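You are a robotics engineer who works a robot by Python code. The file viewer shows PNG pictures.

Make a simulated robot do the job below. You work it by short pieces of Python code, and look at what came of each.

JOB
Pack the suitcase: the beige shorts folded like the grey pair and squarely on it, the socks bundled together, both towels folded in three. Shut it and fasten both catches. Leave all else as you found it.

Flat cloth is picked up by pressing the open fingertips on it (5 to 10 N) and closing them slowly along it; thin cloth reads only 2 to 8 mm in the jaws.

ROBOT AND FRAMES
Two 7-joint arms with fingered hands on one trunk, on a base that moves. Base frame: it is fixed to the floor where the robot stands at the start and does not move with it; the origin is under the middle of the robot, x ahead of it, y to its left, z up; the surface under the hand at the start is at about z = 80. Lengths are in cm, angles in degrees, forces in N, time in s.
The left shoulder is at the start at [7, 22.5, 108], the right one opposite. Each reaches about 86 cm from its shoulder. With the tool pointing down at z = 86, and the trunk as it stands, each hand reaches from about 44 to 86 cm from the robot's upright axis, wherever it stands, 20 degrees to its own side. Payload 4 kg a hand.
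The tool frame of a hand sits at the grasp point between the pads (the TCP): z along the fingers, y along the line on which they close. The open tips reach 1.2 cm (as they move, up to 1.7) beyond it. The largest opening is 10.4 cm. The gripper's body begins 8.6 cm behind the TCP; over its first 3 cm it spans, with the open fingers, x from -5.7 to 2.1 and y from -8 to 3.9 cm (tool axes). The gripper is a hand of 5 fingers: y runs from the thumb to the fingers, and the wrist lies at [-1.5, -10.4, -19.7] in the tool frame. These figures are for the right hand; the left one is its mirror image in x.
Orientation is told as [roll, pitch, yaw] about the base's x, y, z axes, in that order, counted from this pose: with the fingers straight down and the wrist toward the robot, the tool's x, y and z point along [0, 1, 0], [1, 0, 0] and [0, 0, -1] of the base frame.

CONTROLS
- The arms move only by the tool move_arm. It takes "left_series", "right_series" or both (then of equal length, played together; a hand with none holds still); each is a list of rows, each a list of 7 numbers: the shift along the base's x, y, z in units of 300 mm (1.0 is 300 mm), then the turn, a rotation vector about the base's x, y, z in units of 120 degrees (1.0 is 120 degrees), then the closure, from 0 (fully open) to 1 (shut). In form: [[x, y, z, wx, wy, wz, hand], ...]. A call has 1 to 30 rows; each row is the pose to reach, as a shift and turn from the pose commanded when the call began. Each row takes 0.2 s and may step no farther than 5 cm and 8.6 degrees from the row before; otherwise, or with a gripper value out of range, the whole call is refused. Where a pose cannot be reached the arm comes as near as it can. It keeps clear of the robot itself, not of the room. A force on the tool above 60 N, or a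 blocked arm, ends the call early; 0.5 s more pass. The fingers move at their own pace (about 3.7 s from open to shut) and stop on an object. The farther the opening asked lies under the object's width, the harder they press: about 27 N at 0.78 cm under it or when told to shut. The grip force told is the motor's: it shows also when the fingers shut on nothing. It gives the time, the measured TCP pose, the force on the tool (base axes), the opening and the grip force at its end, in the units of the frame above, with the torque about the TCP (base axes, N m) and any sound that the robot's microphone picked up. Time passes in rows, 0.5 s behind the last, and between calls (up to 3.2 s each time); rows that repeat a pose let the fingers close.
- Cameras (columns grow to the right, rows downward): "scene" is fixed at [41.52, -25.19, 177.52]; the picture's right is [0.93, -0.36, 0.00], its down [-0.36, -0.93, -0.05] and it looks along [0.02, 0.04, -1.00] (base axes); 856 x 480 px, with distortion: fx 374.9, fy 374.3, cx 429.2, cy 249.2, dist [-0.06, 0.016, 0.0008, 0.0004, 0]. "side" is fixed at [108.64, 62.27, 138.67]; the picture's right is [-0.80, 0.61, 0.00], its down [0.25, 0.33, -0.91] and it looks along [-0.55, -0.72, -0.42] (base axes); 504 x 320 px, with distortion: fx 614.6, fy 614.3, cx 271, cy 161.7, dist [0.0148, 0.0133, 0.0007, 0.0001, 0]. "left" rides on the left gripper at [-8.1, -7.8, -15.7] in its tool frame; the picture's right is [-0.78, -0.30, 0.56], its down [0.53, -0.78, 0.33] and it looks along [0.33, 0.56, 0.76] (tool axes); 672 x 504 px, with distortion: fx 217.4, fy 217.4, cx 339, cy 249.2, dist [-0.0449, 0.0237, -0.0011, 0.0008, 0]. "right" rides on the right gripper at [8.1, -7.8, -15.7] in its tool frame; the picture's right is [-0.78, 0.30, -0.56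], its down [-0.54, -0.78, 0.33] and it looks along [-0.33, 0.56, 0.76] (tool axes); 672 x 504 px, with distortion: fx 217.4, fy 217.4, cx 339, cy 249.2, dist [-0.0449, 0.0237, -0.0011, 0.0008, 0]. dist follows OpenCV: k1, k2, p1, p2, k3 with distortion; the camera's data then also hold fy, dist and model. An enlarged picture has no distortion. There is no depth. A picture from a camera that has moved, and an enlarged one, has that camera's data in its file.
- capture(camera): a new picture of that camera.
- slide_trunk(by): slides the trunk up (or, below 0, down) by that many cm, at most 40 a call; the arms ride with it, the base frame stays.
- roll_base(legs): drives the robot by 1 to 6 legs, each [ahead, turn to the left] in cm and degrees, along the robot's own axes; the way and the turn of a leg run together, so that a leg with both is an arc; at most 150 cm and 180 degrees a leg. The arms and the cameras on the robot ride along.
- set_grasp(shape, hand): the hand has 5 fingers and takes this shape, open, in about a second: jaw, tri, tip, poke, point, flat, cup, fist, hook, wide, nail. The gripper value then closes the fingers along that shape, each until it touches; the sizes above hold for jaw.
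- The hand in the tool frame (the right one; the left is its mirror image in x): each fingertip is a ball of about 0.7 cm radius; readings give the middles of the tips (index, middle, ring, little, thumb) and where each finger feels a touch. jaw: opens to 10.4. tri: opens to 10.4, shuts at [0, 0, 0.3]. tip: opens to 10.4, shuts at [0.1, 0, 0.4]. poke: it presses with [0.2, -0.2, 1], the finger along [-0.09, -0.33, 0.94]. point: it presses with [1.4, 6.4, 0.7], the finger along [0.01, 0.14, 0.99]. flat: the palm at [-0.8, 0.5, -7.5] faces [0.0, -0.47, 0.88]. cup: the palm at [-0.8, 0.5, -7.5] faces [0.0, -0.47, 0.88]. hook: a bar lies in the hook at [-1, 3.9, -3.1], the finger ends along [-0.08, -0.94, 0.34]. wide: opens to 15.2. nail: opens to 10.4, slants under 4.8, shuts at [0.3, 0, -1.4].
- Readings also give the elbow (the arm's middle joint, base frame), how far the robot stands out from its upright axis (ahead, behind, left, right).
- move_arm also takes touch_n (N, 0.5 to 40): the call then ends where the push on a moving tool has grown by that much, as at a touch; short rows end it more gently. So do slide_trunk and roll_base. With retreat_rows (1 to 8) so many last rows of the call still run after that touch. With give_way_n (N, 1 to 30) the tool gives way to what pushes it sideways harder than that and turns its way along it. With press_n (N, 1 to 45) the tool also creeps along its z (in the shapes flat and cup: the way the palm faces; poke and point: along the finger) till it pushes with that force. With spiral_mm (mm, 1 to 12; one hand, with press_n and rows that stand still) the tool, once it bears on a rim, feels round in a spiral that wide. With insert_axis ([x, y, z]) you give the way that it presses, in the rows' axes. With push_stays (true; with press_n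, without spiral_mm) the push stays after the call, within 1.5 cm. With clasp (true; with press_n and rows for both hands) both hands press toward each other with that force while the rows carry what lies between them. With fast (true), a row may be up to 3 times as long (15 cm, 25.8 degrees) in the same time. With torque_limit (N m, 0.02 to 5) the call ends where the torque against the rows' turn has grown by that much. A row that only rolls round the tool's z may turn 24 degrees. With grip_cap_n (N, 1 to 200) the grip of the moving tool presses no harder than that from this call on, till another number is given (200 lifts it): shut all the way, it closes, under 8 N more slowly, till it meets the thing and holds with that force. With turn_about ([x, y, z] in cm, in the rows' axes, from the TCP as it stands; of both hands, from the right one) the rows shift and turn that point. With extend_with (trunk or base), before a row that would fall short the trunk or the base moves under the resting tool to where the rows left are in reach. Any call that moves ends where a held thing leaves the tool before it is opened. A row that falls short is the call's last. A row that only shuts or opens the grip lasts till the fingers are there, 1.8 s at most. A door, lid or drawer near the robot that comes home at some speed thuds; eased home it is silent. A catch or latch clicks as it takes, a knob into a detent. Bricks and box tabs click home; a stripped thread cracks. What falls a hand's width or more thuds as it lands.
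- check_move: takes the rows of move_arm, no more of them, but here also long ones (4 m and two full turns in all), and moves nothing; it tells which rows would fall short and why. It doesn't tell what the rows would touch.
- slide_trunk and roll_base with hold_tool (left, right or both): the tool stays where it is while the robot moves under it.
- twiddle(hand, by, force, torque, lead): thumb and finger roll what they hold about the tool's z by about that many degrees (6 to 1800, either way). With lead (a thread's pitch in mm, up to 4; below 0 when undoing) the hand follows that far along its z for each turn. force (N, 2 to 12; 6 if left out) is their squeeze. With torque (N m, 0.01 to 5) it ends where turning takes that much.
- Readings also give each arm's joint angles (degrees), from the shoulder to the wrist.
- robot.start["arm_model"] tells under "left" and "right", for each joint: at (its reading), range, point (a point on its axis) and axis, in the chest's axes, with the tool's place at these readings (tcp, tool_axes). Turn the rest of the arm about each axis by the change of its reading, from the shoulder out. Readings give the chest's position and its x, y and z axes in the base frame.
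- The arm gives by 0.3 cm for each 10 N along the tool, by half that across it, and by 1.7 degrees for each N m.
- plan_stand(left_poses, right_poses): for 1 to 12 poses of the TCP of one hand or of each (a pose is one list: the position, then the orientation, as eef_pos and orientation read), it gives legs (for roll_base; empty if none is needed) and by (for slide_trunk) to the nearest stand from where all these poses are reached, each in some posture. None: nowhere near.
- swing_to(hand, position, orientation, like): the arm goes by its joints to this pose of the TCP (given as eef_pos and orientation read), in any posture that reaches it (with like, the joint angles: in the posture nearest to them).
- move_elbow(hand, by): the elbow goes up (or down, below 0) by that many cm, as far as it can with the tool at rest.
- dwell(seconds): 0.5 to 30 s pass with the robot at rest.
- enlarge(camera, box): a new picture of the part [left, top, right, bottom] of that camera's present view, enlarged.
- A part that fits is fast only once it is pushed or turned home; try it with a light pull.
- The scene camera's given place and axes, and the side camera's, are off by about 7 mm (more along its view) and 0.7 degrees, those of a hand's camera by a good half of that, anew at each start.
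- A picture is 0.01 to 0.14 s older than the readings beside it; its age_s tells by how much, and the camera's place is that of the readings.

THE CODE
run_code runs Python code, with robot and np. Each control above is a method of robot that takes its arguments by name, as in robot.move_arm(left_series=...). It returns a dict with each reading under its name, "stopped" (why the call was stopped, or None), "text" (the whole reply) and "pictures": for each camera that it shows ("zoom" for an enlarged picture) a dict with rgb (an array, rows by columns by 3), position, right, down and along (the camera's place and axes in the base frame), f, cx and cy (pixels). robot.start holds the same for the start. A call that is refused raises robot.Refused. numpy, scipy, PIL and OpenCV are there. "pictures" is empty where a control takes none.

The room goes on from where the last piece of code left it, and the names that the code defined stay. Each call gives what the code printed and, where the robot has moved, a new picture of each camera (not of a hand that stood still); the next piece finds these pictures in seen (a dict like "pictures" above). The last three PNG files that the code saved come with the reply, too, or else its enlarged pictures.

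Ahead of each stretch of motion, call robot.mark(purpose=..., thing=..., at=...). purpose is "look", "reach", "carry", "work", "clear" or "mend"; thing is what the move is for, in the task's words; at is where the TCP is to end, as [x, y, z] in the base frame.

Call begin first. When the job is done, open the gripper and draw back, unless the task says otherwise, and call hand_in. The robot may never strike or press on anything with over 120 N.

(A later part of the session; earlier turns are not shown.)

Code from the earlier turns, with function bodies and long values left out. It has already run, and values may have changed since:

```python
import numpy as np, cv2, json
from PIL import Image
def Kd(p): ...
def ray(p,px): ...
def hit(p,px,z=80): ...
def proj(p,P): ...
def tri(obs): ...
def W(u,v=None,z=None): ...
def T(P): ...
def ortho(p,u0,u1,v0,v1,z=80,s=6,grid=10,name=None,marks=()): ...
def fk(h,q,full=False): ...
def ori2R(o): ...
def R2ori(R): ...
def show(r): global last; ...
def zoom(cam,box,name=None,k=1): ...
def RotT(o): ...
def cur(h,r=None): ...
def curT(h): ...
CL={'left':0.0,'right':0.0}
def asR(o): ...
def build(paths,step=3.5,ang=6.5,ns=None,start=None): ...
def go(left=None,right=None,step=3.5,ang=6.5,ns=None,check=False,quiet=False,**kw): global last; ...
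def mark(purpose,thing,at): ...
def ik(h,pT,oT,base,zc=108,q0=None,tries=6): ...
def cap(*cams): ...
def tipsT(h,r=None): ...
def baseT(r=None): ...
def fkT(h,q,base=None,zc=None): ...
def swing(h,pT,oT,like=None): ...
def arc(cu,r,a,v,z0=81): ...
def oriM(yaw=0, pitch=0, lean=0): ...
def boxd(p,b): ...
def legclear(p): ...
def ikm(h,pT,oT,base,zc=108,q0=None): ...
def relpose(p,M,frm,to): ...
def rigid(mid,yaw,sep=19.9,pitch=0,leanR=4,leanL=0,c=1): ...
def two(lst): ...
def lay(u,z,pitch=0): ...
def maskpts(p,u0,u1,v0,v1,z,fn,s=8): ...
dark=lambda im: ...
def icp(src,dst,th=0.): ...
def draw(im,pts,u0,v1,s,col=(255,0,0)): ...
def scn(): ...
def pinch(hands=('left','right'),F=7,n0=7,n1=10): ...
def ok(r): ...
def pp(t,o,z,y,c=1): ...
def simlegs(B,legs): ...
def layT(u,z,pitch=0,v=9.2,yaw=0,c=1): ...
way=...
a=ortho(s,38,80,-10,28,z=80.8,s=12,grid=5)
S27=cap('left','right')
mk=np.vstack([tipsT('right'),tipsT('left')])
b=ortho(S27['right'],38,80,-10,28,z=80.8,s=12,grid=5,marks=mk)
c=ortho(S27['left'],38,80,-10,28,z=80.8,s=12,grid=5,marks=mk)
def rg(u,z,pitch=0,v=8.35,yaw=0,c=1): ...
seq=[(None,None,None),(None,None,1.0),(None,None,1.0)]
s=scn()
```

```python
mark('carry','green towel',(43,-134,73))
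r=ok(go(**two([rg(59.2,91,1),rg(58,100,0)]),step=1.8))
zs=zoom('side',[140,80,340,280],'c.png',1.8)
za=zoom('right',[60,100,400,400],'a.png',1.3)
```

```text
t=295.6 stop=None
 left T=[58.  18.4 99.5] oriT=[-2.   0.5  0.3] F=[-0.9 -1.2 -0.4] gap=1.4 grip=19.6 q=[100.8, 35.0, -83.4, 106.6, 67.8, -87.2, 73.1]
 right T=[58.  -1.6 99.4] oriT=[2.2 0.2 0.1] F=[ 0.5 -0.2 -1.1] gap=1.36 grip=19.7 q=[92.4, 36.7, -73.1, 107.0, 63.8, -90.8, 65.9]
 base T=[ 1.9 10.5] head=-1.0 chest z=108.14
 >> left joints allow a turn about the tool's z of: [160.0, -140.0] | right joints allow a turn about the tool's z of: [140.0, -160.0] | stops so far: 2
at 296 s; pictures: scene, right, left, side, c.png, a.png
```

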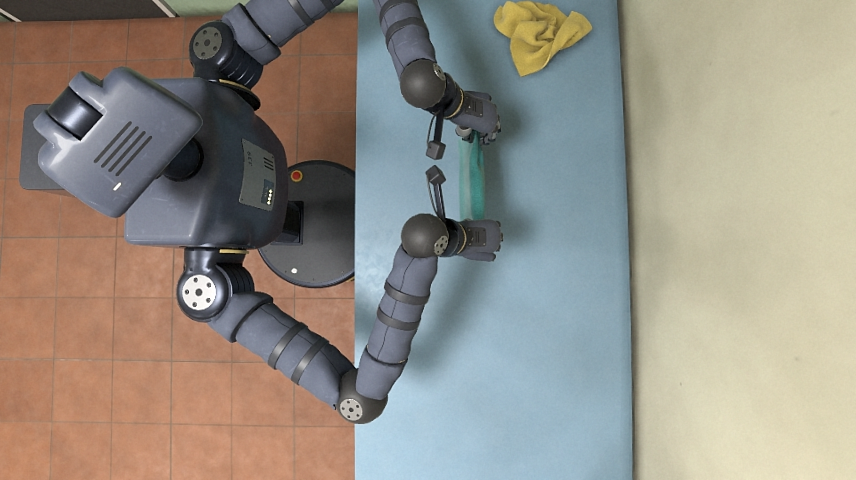

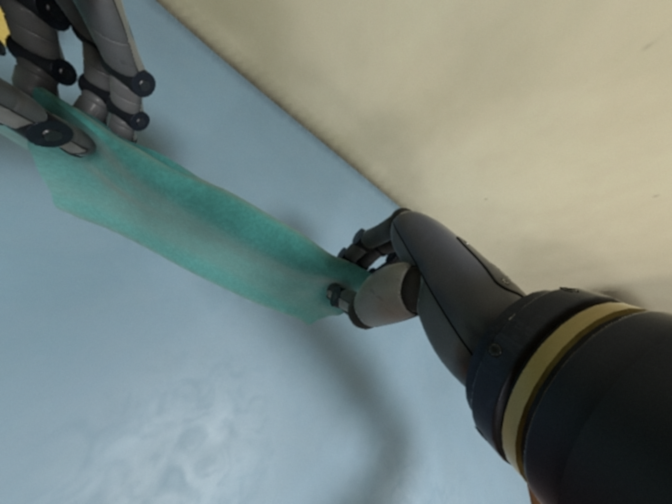

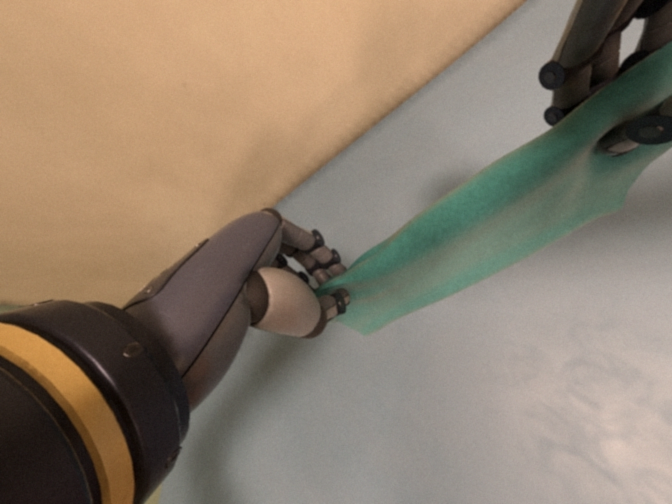

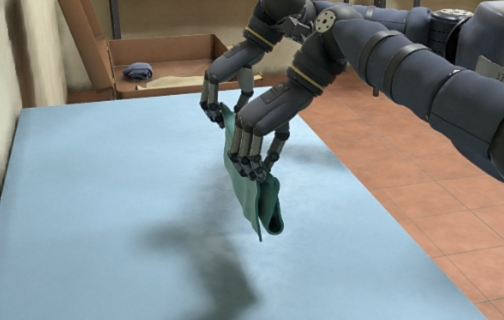

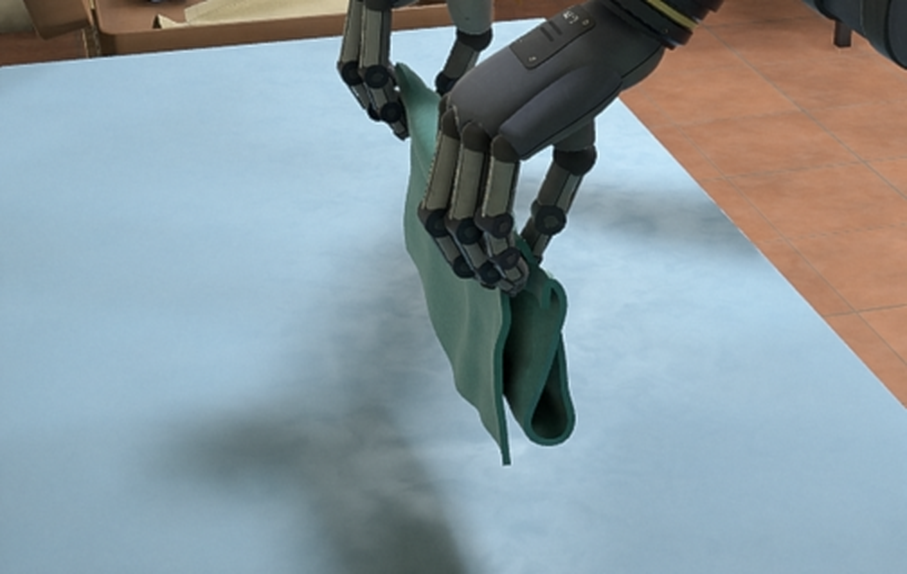

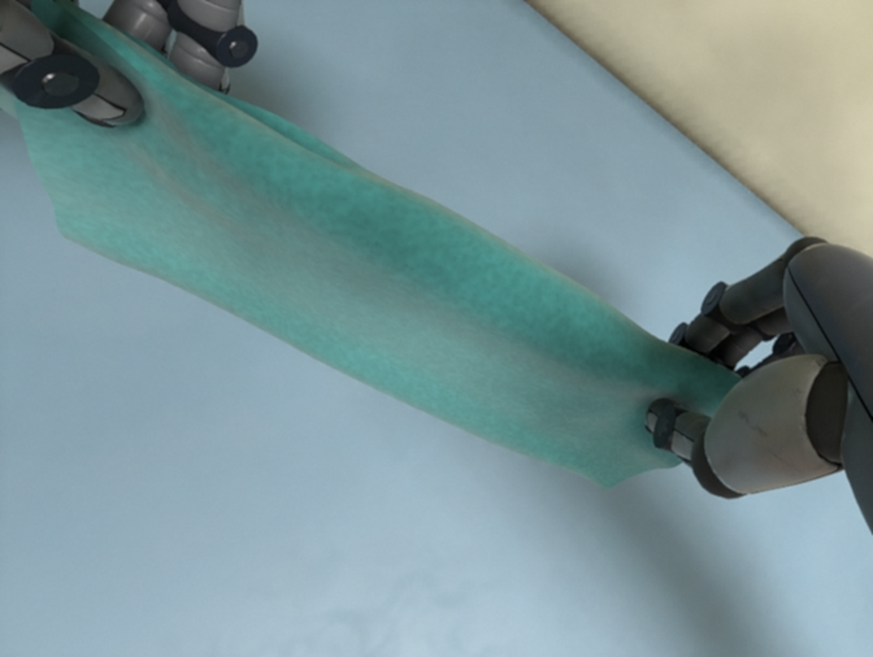

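```python
B=baseT();d=np.array([-8,-110])-B[:2];hd=np.degrees(np.arctan2(d[1],d[0]))
legs=[[0,hd-B[2]],[float(np.linalg.norm(d)),0],[4,-hd]];print(simlegs(B,legs))
r=ok(show(robot.roll_base(legs=legs)))
S28=cap('left','right')
a=ortho(S28['right'],25,80,-148,-95,z=80.8,s=9,grid=5)
b=ortho(S28['left'],25,80,-148,-95,z=80.8,s=9,grid=5)
c=ortho(S28['right'],25,80,-148,-95,z=71.5,s=9,grid=5)
Image.fromarray(np.hstack([a,b,c])).save('a.png')
```

```text
((np.float64(-5.6), np.float64(-112.6), np.float64(0.0)), np.float64(8.5))
t=311.9 stop=None
 left T=[  49.8 -104.7   99.5] oriT=[-2.   0.5  0.9] F=[ 1.1 -1.8  0.5] gap=0.96 grip=20.2 q=[100.6, 35.0, -83.2, 106.6, 67.7, -87.3, 73.0]
 right T=[  50.1 -124.8   99.4] oriT=[2.  0.3 0.6] F=[ 1.  -0.4 -0.3] gap=1.2 grip=20.1 q=[92.3, 36.6, -73.1, 106.9, 63.6, -91.1, 65.9]
 base T=[  -5.9 -113.3] head=-0.2 chest z=108.14
at 312 s; pictures: scene, right, left, side, a.png
```

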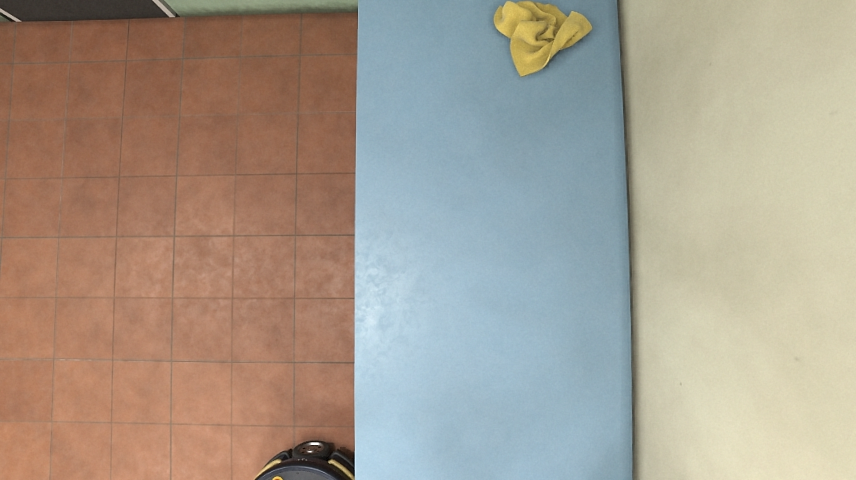

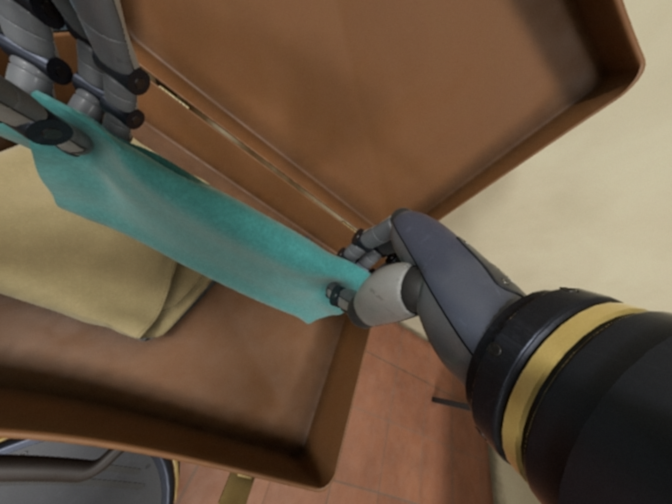

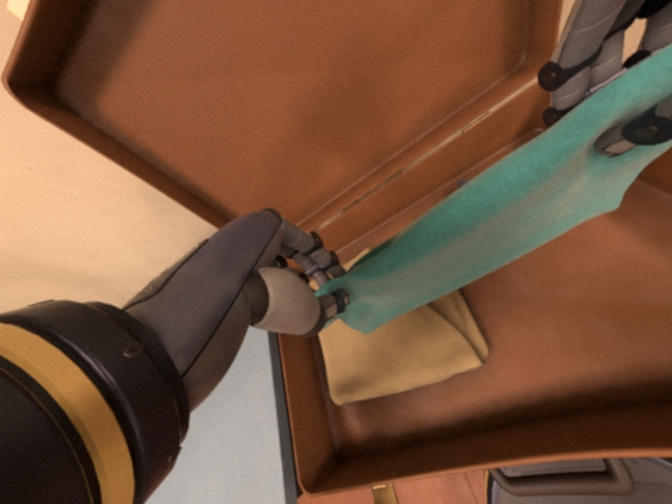

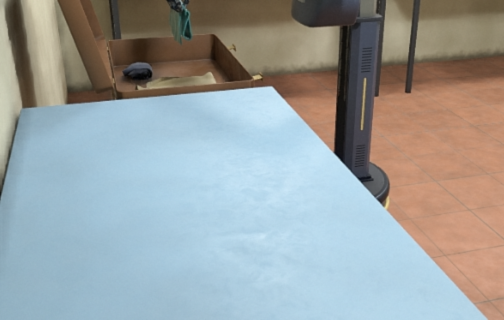

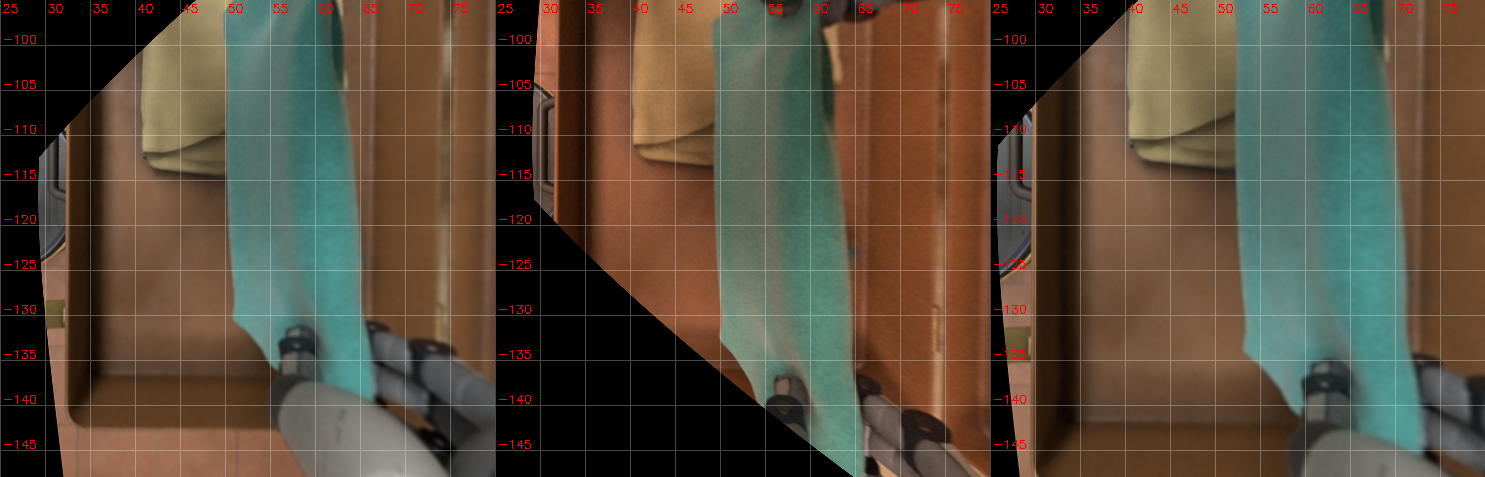

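```python
def ls(u,z,pitch=0,c=1,v=-124.5): return rg(u,z,pitch,v=v,c=c)
way=[ls(55,88,-10),ls(54.6,82.5,-14),ls(52.5,80.3,-14),ls(47.5,77,-10),ls(44.5,75,-5),ls(43.6,74.0,-3)]
c=go(**two(way),step=1.8,ns=[0,0,2,4,3,2],check=True)
assert 'every row' in c['text']
r=ok(go(**two(way),step=1.8,ns=[0,0,2,4,3,2]))
zs=zoom('side',[110,10,290,120],'c.png',2)
```

```text
24 rows: every row is in reach
left fingertips at the last pose, as now bent (base frame): [[2.3, -123.6, 73.6], [2.8, -122.1, 73.7], [2.9, -120.3, 73.9], [3.3, -118.9, 75.1], [0.4, -122.3, 73.9]]
right fingertips at the last pose, as now bent (base frame): [[-4.4, -141.1, 73.7], [-5.1, -142.7, 73.7], [-6.0, -144.1, 73.9], [-6.5, -145.5, 75.1], [-6.4, -140.8, 73.9]]
t=319.5 stop=None
 left T=[  43.7 -114.6   74.2] oriT=[-1.9 -3.2 -0. ] F=[ 2.  -0.8  3.7] gap=1.0 grip=20.1 q=[75.5, 19.7, -101.9, 109.2, 30.6, -82.2, 100.6]
 right T=[  43.6 -134.5   74. ] oriT=[ 2.2 -3.3 -0.2] F=[ 0.6 -0.7  1.1] gap=1.2 grip=19.9 q=[59.7, 58.6, -84.7, 122.0, 26.6, -65.1, 77.0]
 base T=[  -5.9 -113.2] head=-0.2 chest z=108.11
 >> left joints allow a turn about the tool's z of: [70.0, -90.0] | right joints allow a turn about the tool's z of: [110.0, -50.0] | stops so far: 2
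at 320 s; pictures: scene, right, left, side, c.png
```

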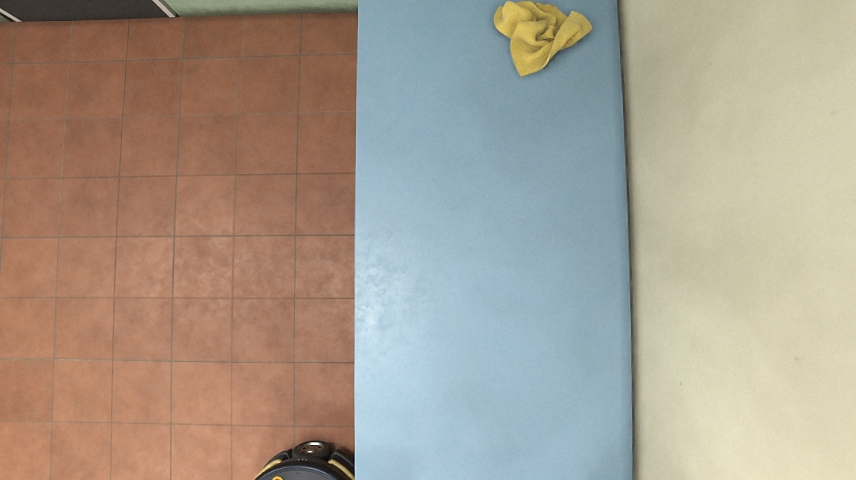

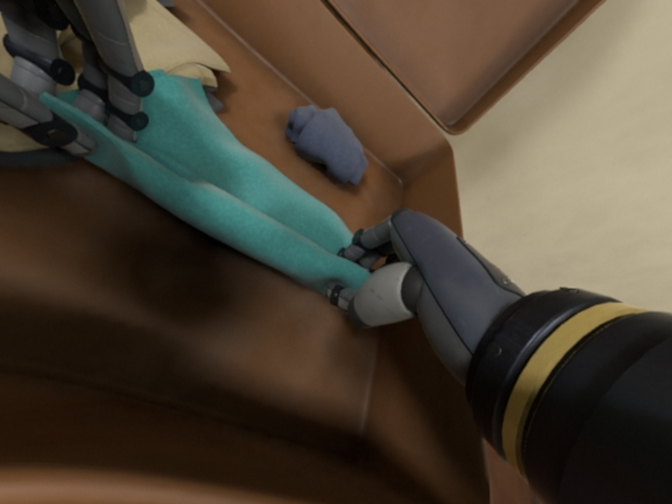

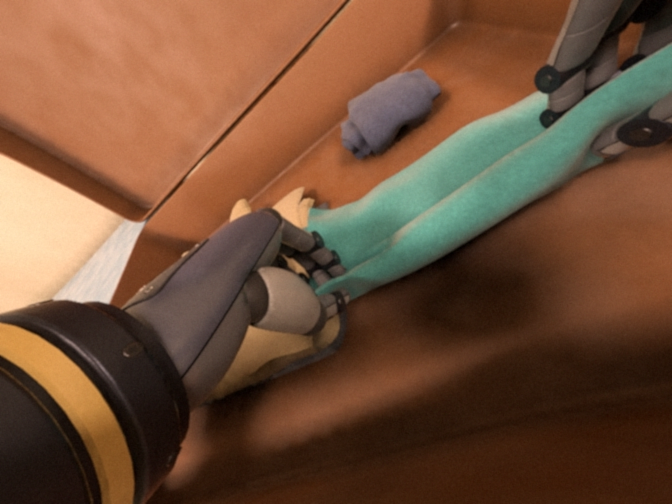

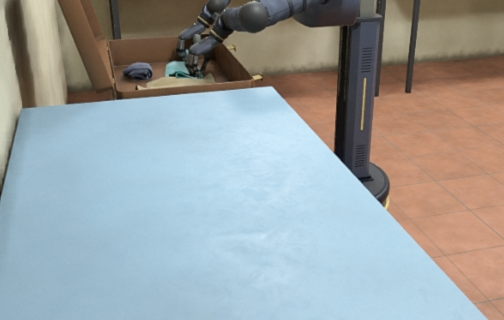

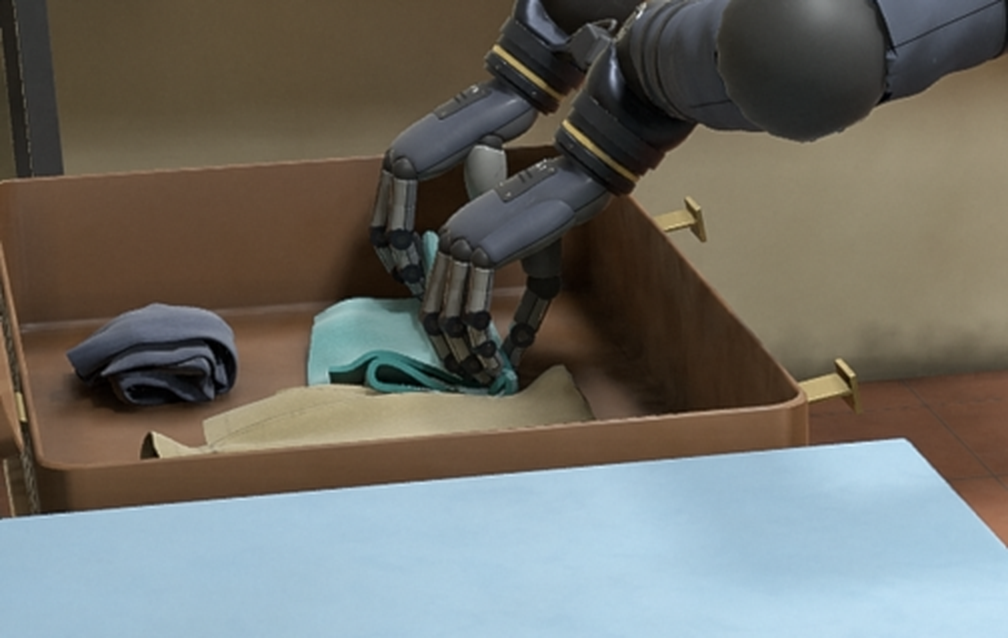

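```python
way=[ls(43.3,74.9,-3,c=0.55),ls(43.3,74.9,-3,c=0.55)]
r=ok(go(**two(way),ns=[6,3]))
zs=zoom('side',[110,10,290,120],'c.png',2)
```

```text
t=322.5 stop=None
 left T=[  43.3 -114.5   74.7] oriT=[-1.9 -2.9  0. ] F=[-0.  -1.1  0.5] gap=4.76 grip=0.0 q=[75.8, 20.0, -101.5, 110.3, 31.3, -83.0, 100.6]
 right T=[  43.3 -134.4   74.8] oriT=[ 2.2 -2.8  0.3] F=[ 0.1 -0.9 -0.4] gap=4.52 grip=0.1 q=[60.5, 59.0, -84.2, 123.0, 28.5, -65.8, 75.9]
 base T=[  -5.9 -113.3] head=-0.2 chest z=108.1
 >> left joints allow a turn about the tool's z of: [70.0, -90.0] | right joints allow a turn about the tool's z of: [110.0, -230.0] | stops so far: 2
at 323 s; pictures: scene, right, left, side, c.png
```

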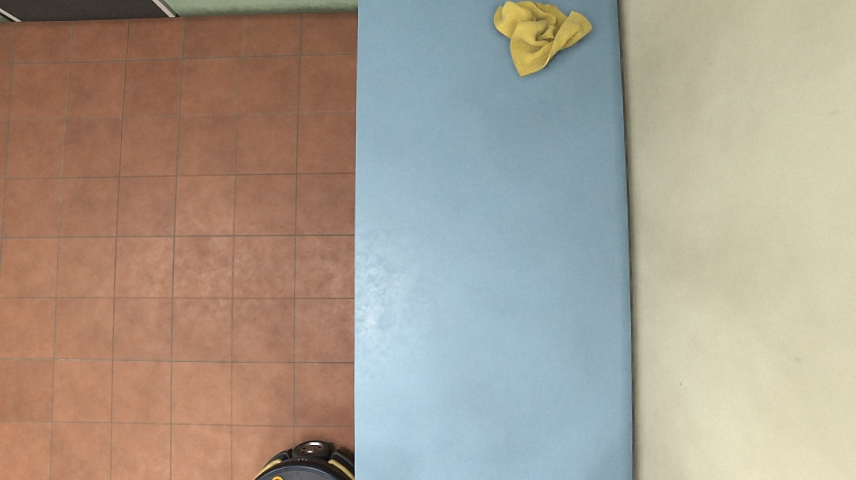

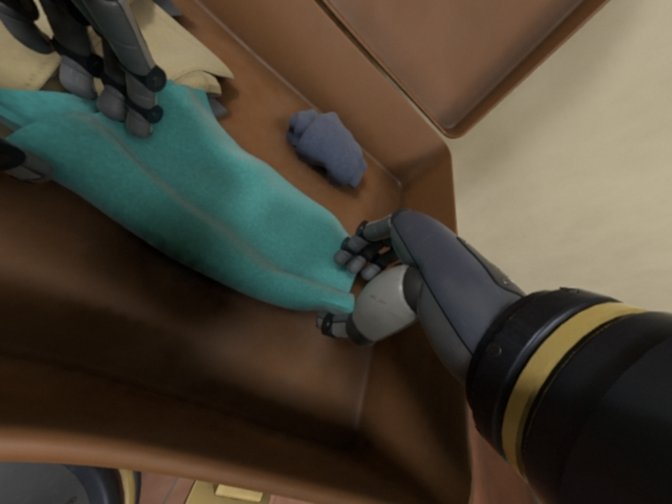

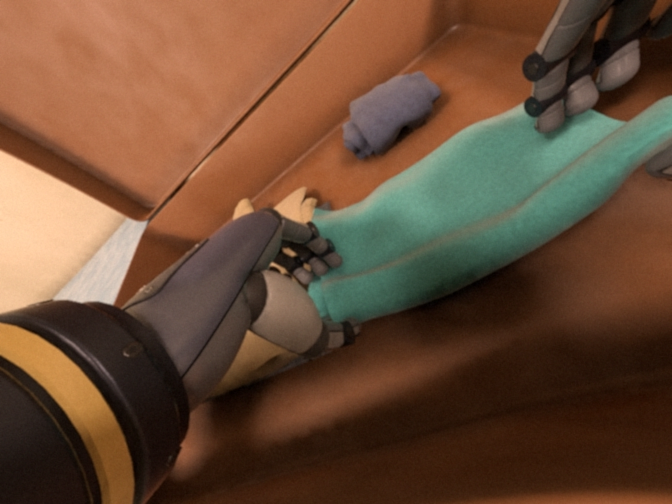

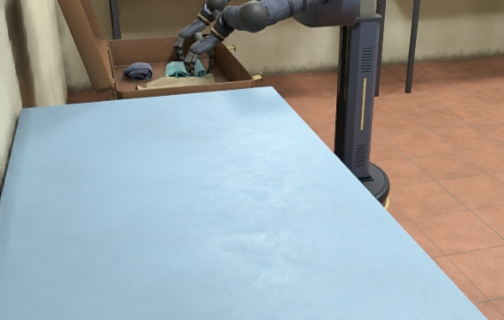

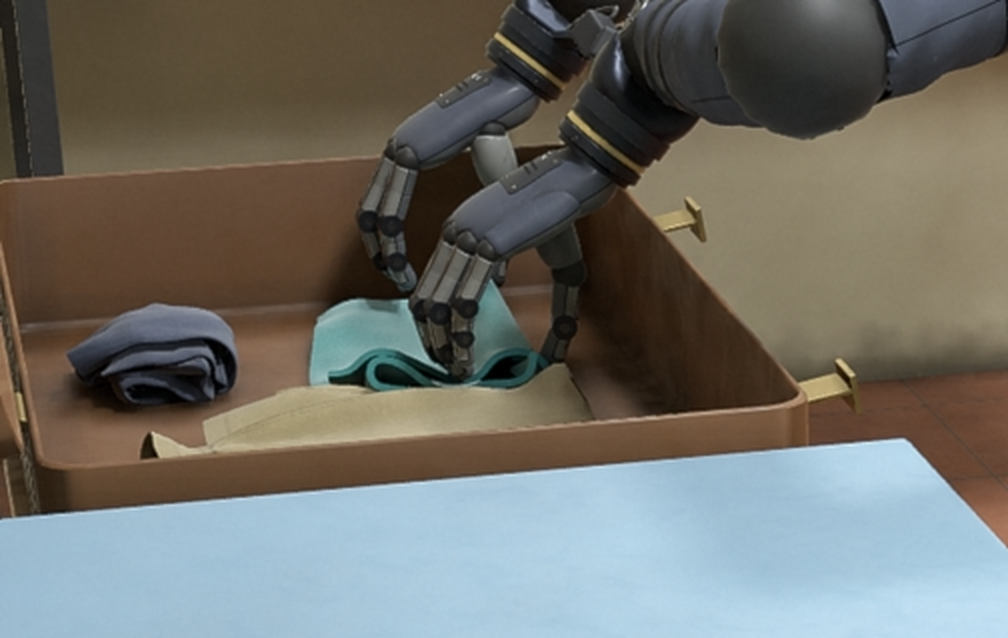

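```python
mark('clear','green towel',(50,-132,98))
Lp=[((43.3,-114.5,75.3),None,0.25),((43.3,-114.5,81),oriM(0),0.25),((50,-104,98),oriM(0),0.35)]
Rp=[((43.3,-134.4,75.3),None,0.25),((43.3,-134.4,81),oriM(0),0.25),((50,-132,98),oriM(0),0.35)]
r=ok(go(left=Lp,right=Rp,step=2.6,ns=[6,3,0]))
S29=cap('left','right')
a=ortho(S29['right'],28,78,-146,-98,z=72.5,s=11,grid=5);b=ortho(S29['left'],28,78,-146,-98,z=72.5,s=11,grid=5)
Image.fromarray(np.hstack([a,b])).save('a.png')
zs=zoom('side',[110,30,260,110],'c.png',2)
zb=zoom('left',[440,130,672,380],'b.png',1.3)
```

```text
t=327.1 stop=None
 left T=[  50.  -103.9   98. ] oriT=[-0.3  0.1  0.1] F=[-1.1 -1.1 -0.2] gap=6.76 grip=0.0 q=[97.9, 35.6, -82.1, 107.4, 64.9, -88.1, 71.1]
 right T=[  49.9 -132.    98. ] oriT=[ 0.1  0.3 -0. ] F=[ 1.5  0.6 -0.3] gap=6.76 grip=0.0 q=[89.6, 47.0, -71.4, 110.2, 63.9, -89.0, 59.0]
 base T=[  -5.9 -113.3] head=-0.2 chest z=107.96
 >> left joints allow a turn about the tool's z of: [170.0, -140.0] | right joints allow a turn about the tool's z of: [140.0, -190.0] | stops so far: 2
at 327 s; pictures: scene, right, left, side, a.png, c.png, b.png
```

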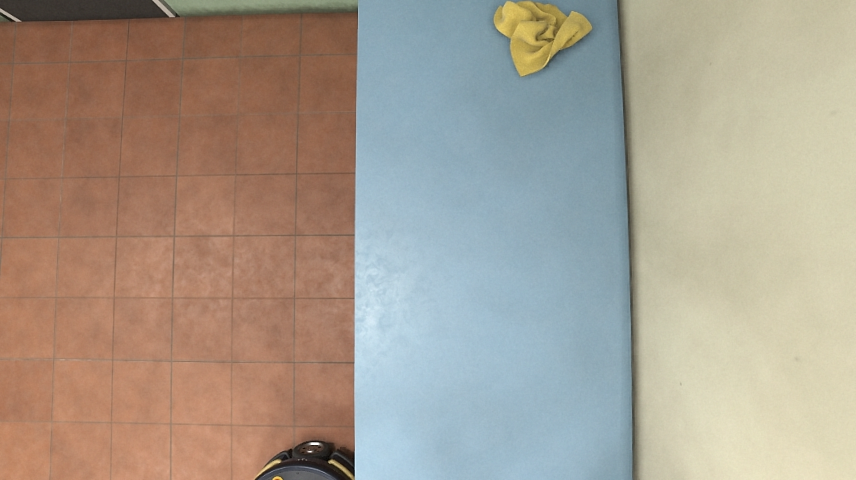

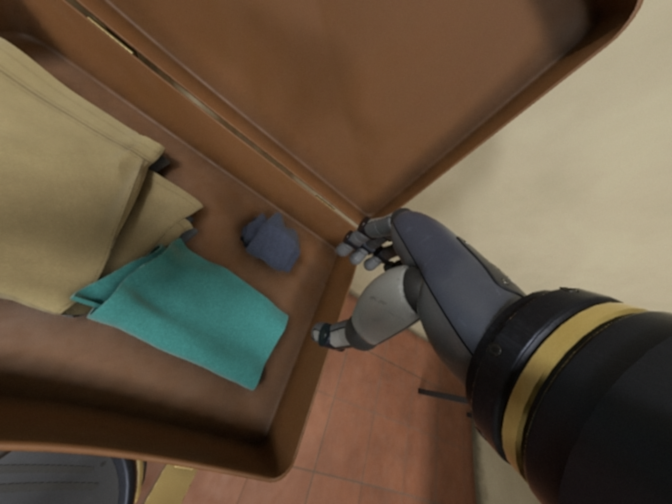

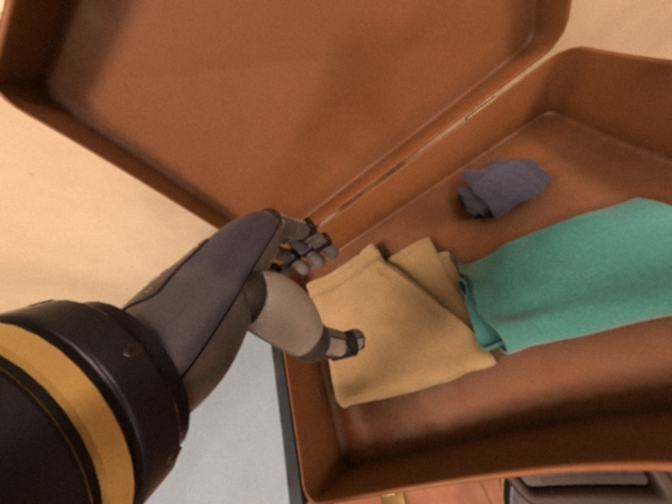

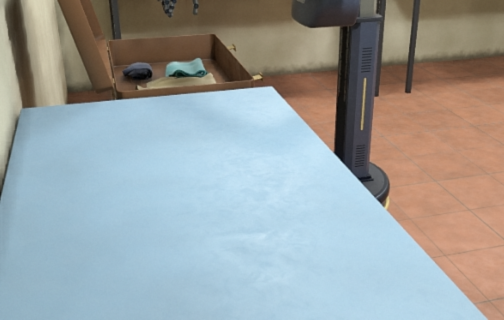

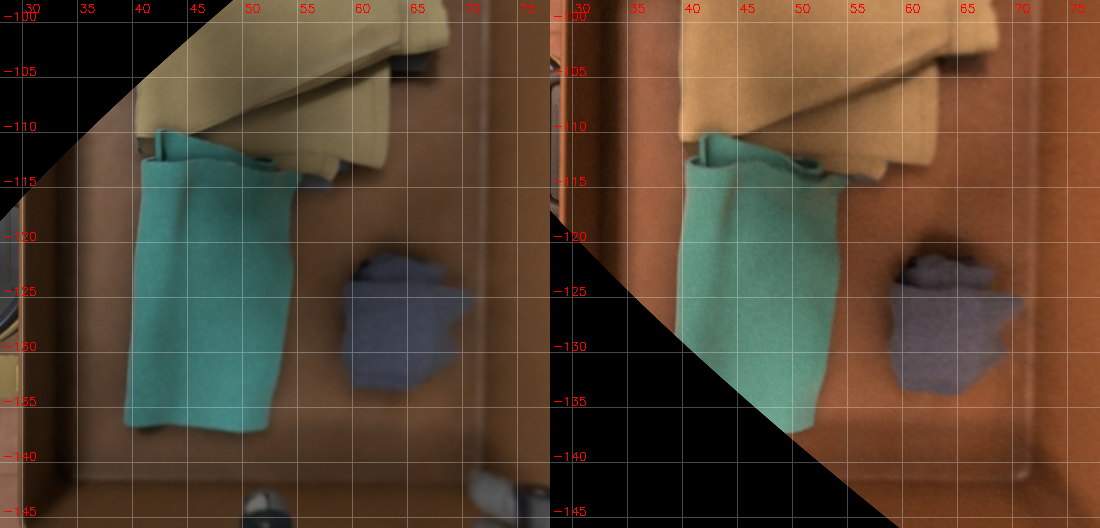

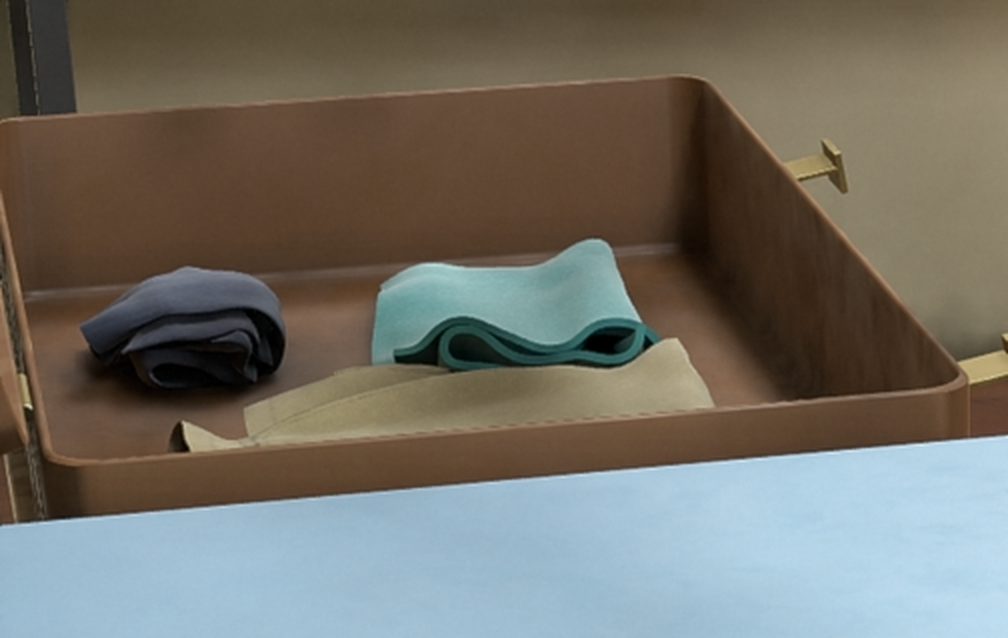

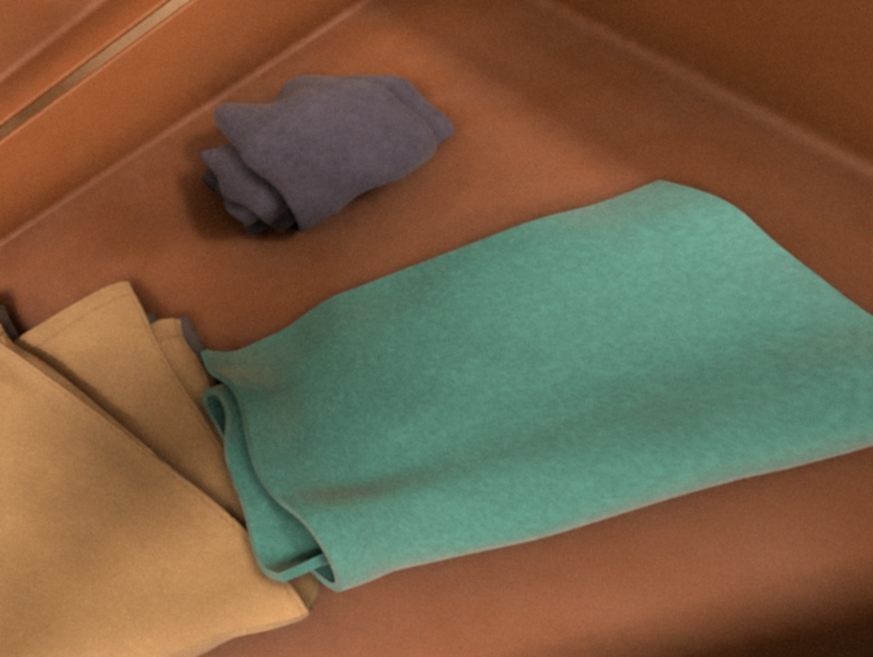

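```python
B=baseT();d=np.array([1.5,39])-B[:2];hd=np.degrees(np.arctan2(d[1],d[0]))
legs=[[0,hd-B[2]],[float(np.linalg.norm(d)),0],[5,-12-hd]];print(simlegs(B,legs))
mark('reach','yellow towel',(74,46,98))
r=ok(show(robot.roll_base(legs=legs)))
```

```text
((np.float64(5.0), np.float64(41.7), np.float64(-12.0)), np.float64(7.7))
Traceback (most recent call last):
  File "code77", line 5, in <module>
    r=ok(show(robot.roll_base(legs=legs)))
              ~~~~~~~~~~~~~~~^^^^^^^^^^^
Refused: 152.43346409376207 is not a number from -150 to 150
at 327 s; pictures: none, as the robot has not moved
```

```python
legs=[[0,hd-B[2]],[149.5,0],[7,-12-hd]];print(simlegs(B,legs))
r=ok(show(robot.roll_base(legs=legs)))
```

```text
((np.float64(6.2), np.float64(39.8), np.float64(-12.0)), np.float64(7.8))
t=342.8 stop=None
 left T=[64.5 42.1 98. ] oriT=[ -0.3   0.1 -11. ] F=[-0.1 -1.1  0.7] gap=6.8 grip=0.0 q=[98.4, 35.7, -83.1, 107.7, 65.0, -87.4, 71.6]
 right T=[59.2 14.6 98. ] oriT=[  0.1   0.2 -11.1] F=[ 0.1 -0.7 -0.4] gap=6.76 grip=0.2 q=[89.3, 47.1, -71.4, 110.3, 63.5, -88.8, 59.0]
 base T=[ 7.9 43.3] head=-11.3 chest z=108.15
at 343 s; pictures: scene, right, left, side
```

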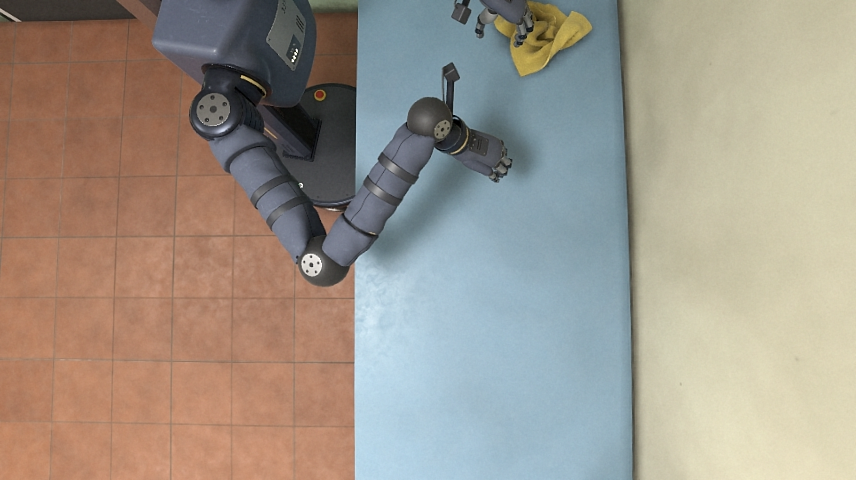

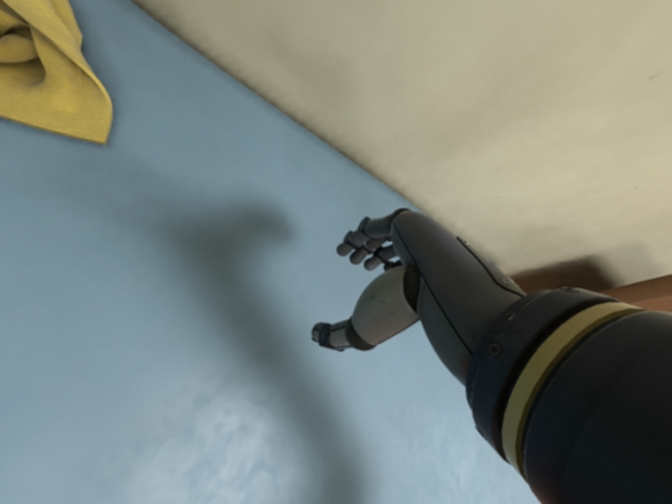

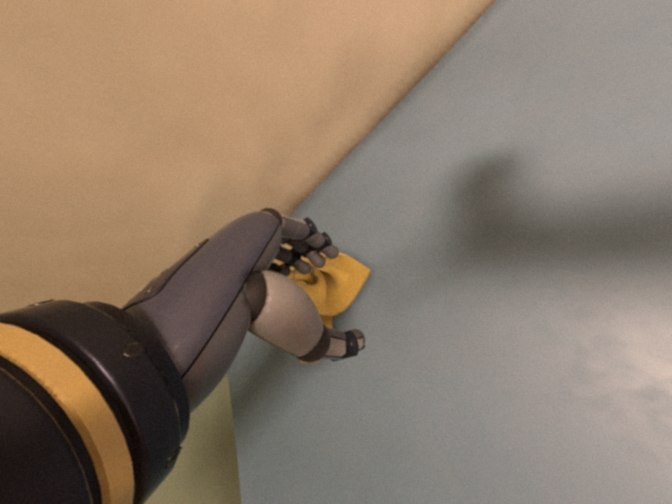

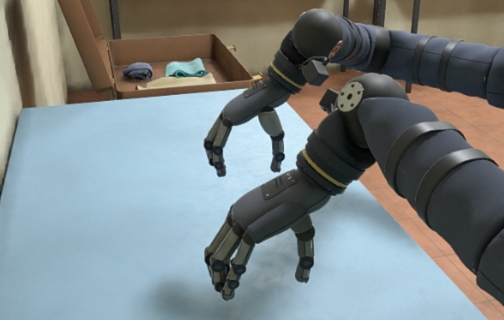

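```python
CL['left']=0.35;CL['right']=0.35
Lp=[((86,68,92),oriM(0),0.5)];Rp=[((73,41,92),oriM(0),0.5)]
c=go(left=Lp,right=Rp,step=3,check=True)
assert 'every row' in c['text']
r=ok(go(left=Lp,right=Rp,step=3))
S30=cap('left','right');s=scn()
zl=zoom('left',[300,130,640,450],'a.png',1.5)
zr=zoom('right',[40,40,380,360],'b.png',1.5)
a=ortho(S30['left'],62,98,38,70,z=81.5,s=16,grid=5);b=ortho(S30['right'],62,98,38,70,z=81.5,s=16,grid=5)
Image.fromarray(np.hstack([a,b])).save('c.png')
```

```text
12 rows: every row is in reach
left fingertips at the last pose, as now bent (base frame): [[107.9, 31.8, 91.6], [108.5, 33.4, 91.6], [109.2, 35.0, 91.9], [109.8, 36.2, 93.2], [100.5, 35.2, 91.7]]
right fingertips at the last pose, as now bent (base frame): [[86.8, 12.1, 91.6], [86.2, 10.6, 91.6], [85.7, 9.0, 92.0], [85.2, 7.5, 93.3], [78.8, 14.5, 91.7]]
t=346.3 stop=None
 left T=[86. 68. 92.] oriT=[-0.1 -0.1 -0.1] F=[-1.8 -0.9  0.1] gap=5.2 grip=0.1 q=[89.7, 47.1, -82.3, 62.7, 68.9, -63.6, 29.9]
 right T=[73.  41.1 92. ] oriT=[-0.1 -0.2  0.1] F=[ 1.3 -0.5 -0.7] gap=5.24 grip=0.2 q=[87.6, -0.7, -79.3, 65.8, 53.0, -76.9, 55.5]
 base T=[ 7.9 43.3] head=-11.3 chest z=108.25
 >> left joints allow a turn about the tool's z of: [50.0, -80.0] | right joints allow a turn about the tool's z of: [50.0, -80.0] | stops so far: 2
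at 346 s; pictures: scene, right, left, side, a.png, b.png, c.png
```

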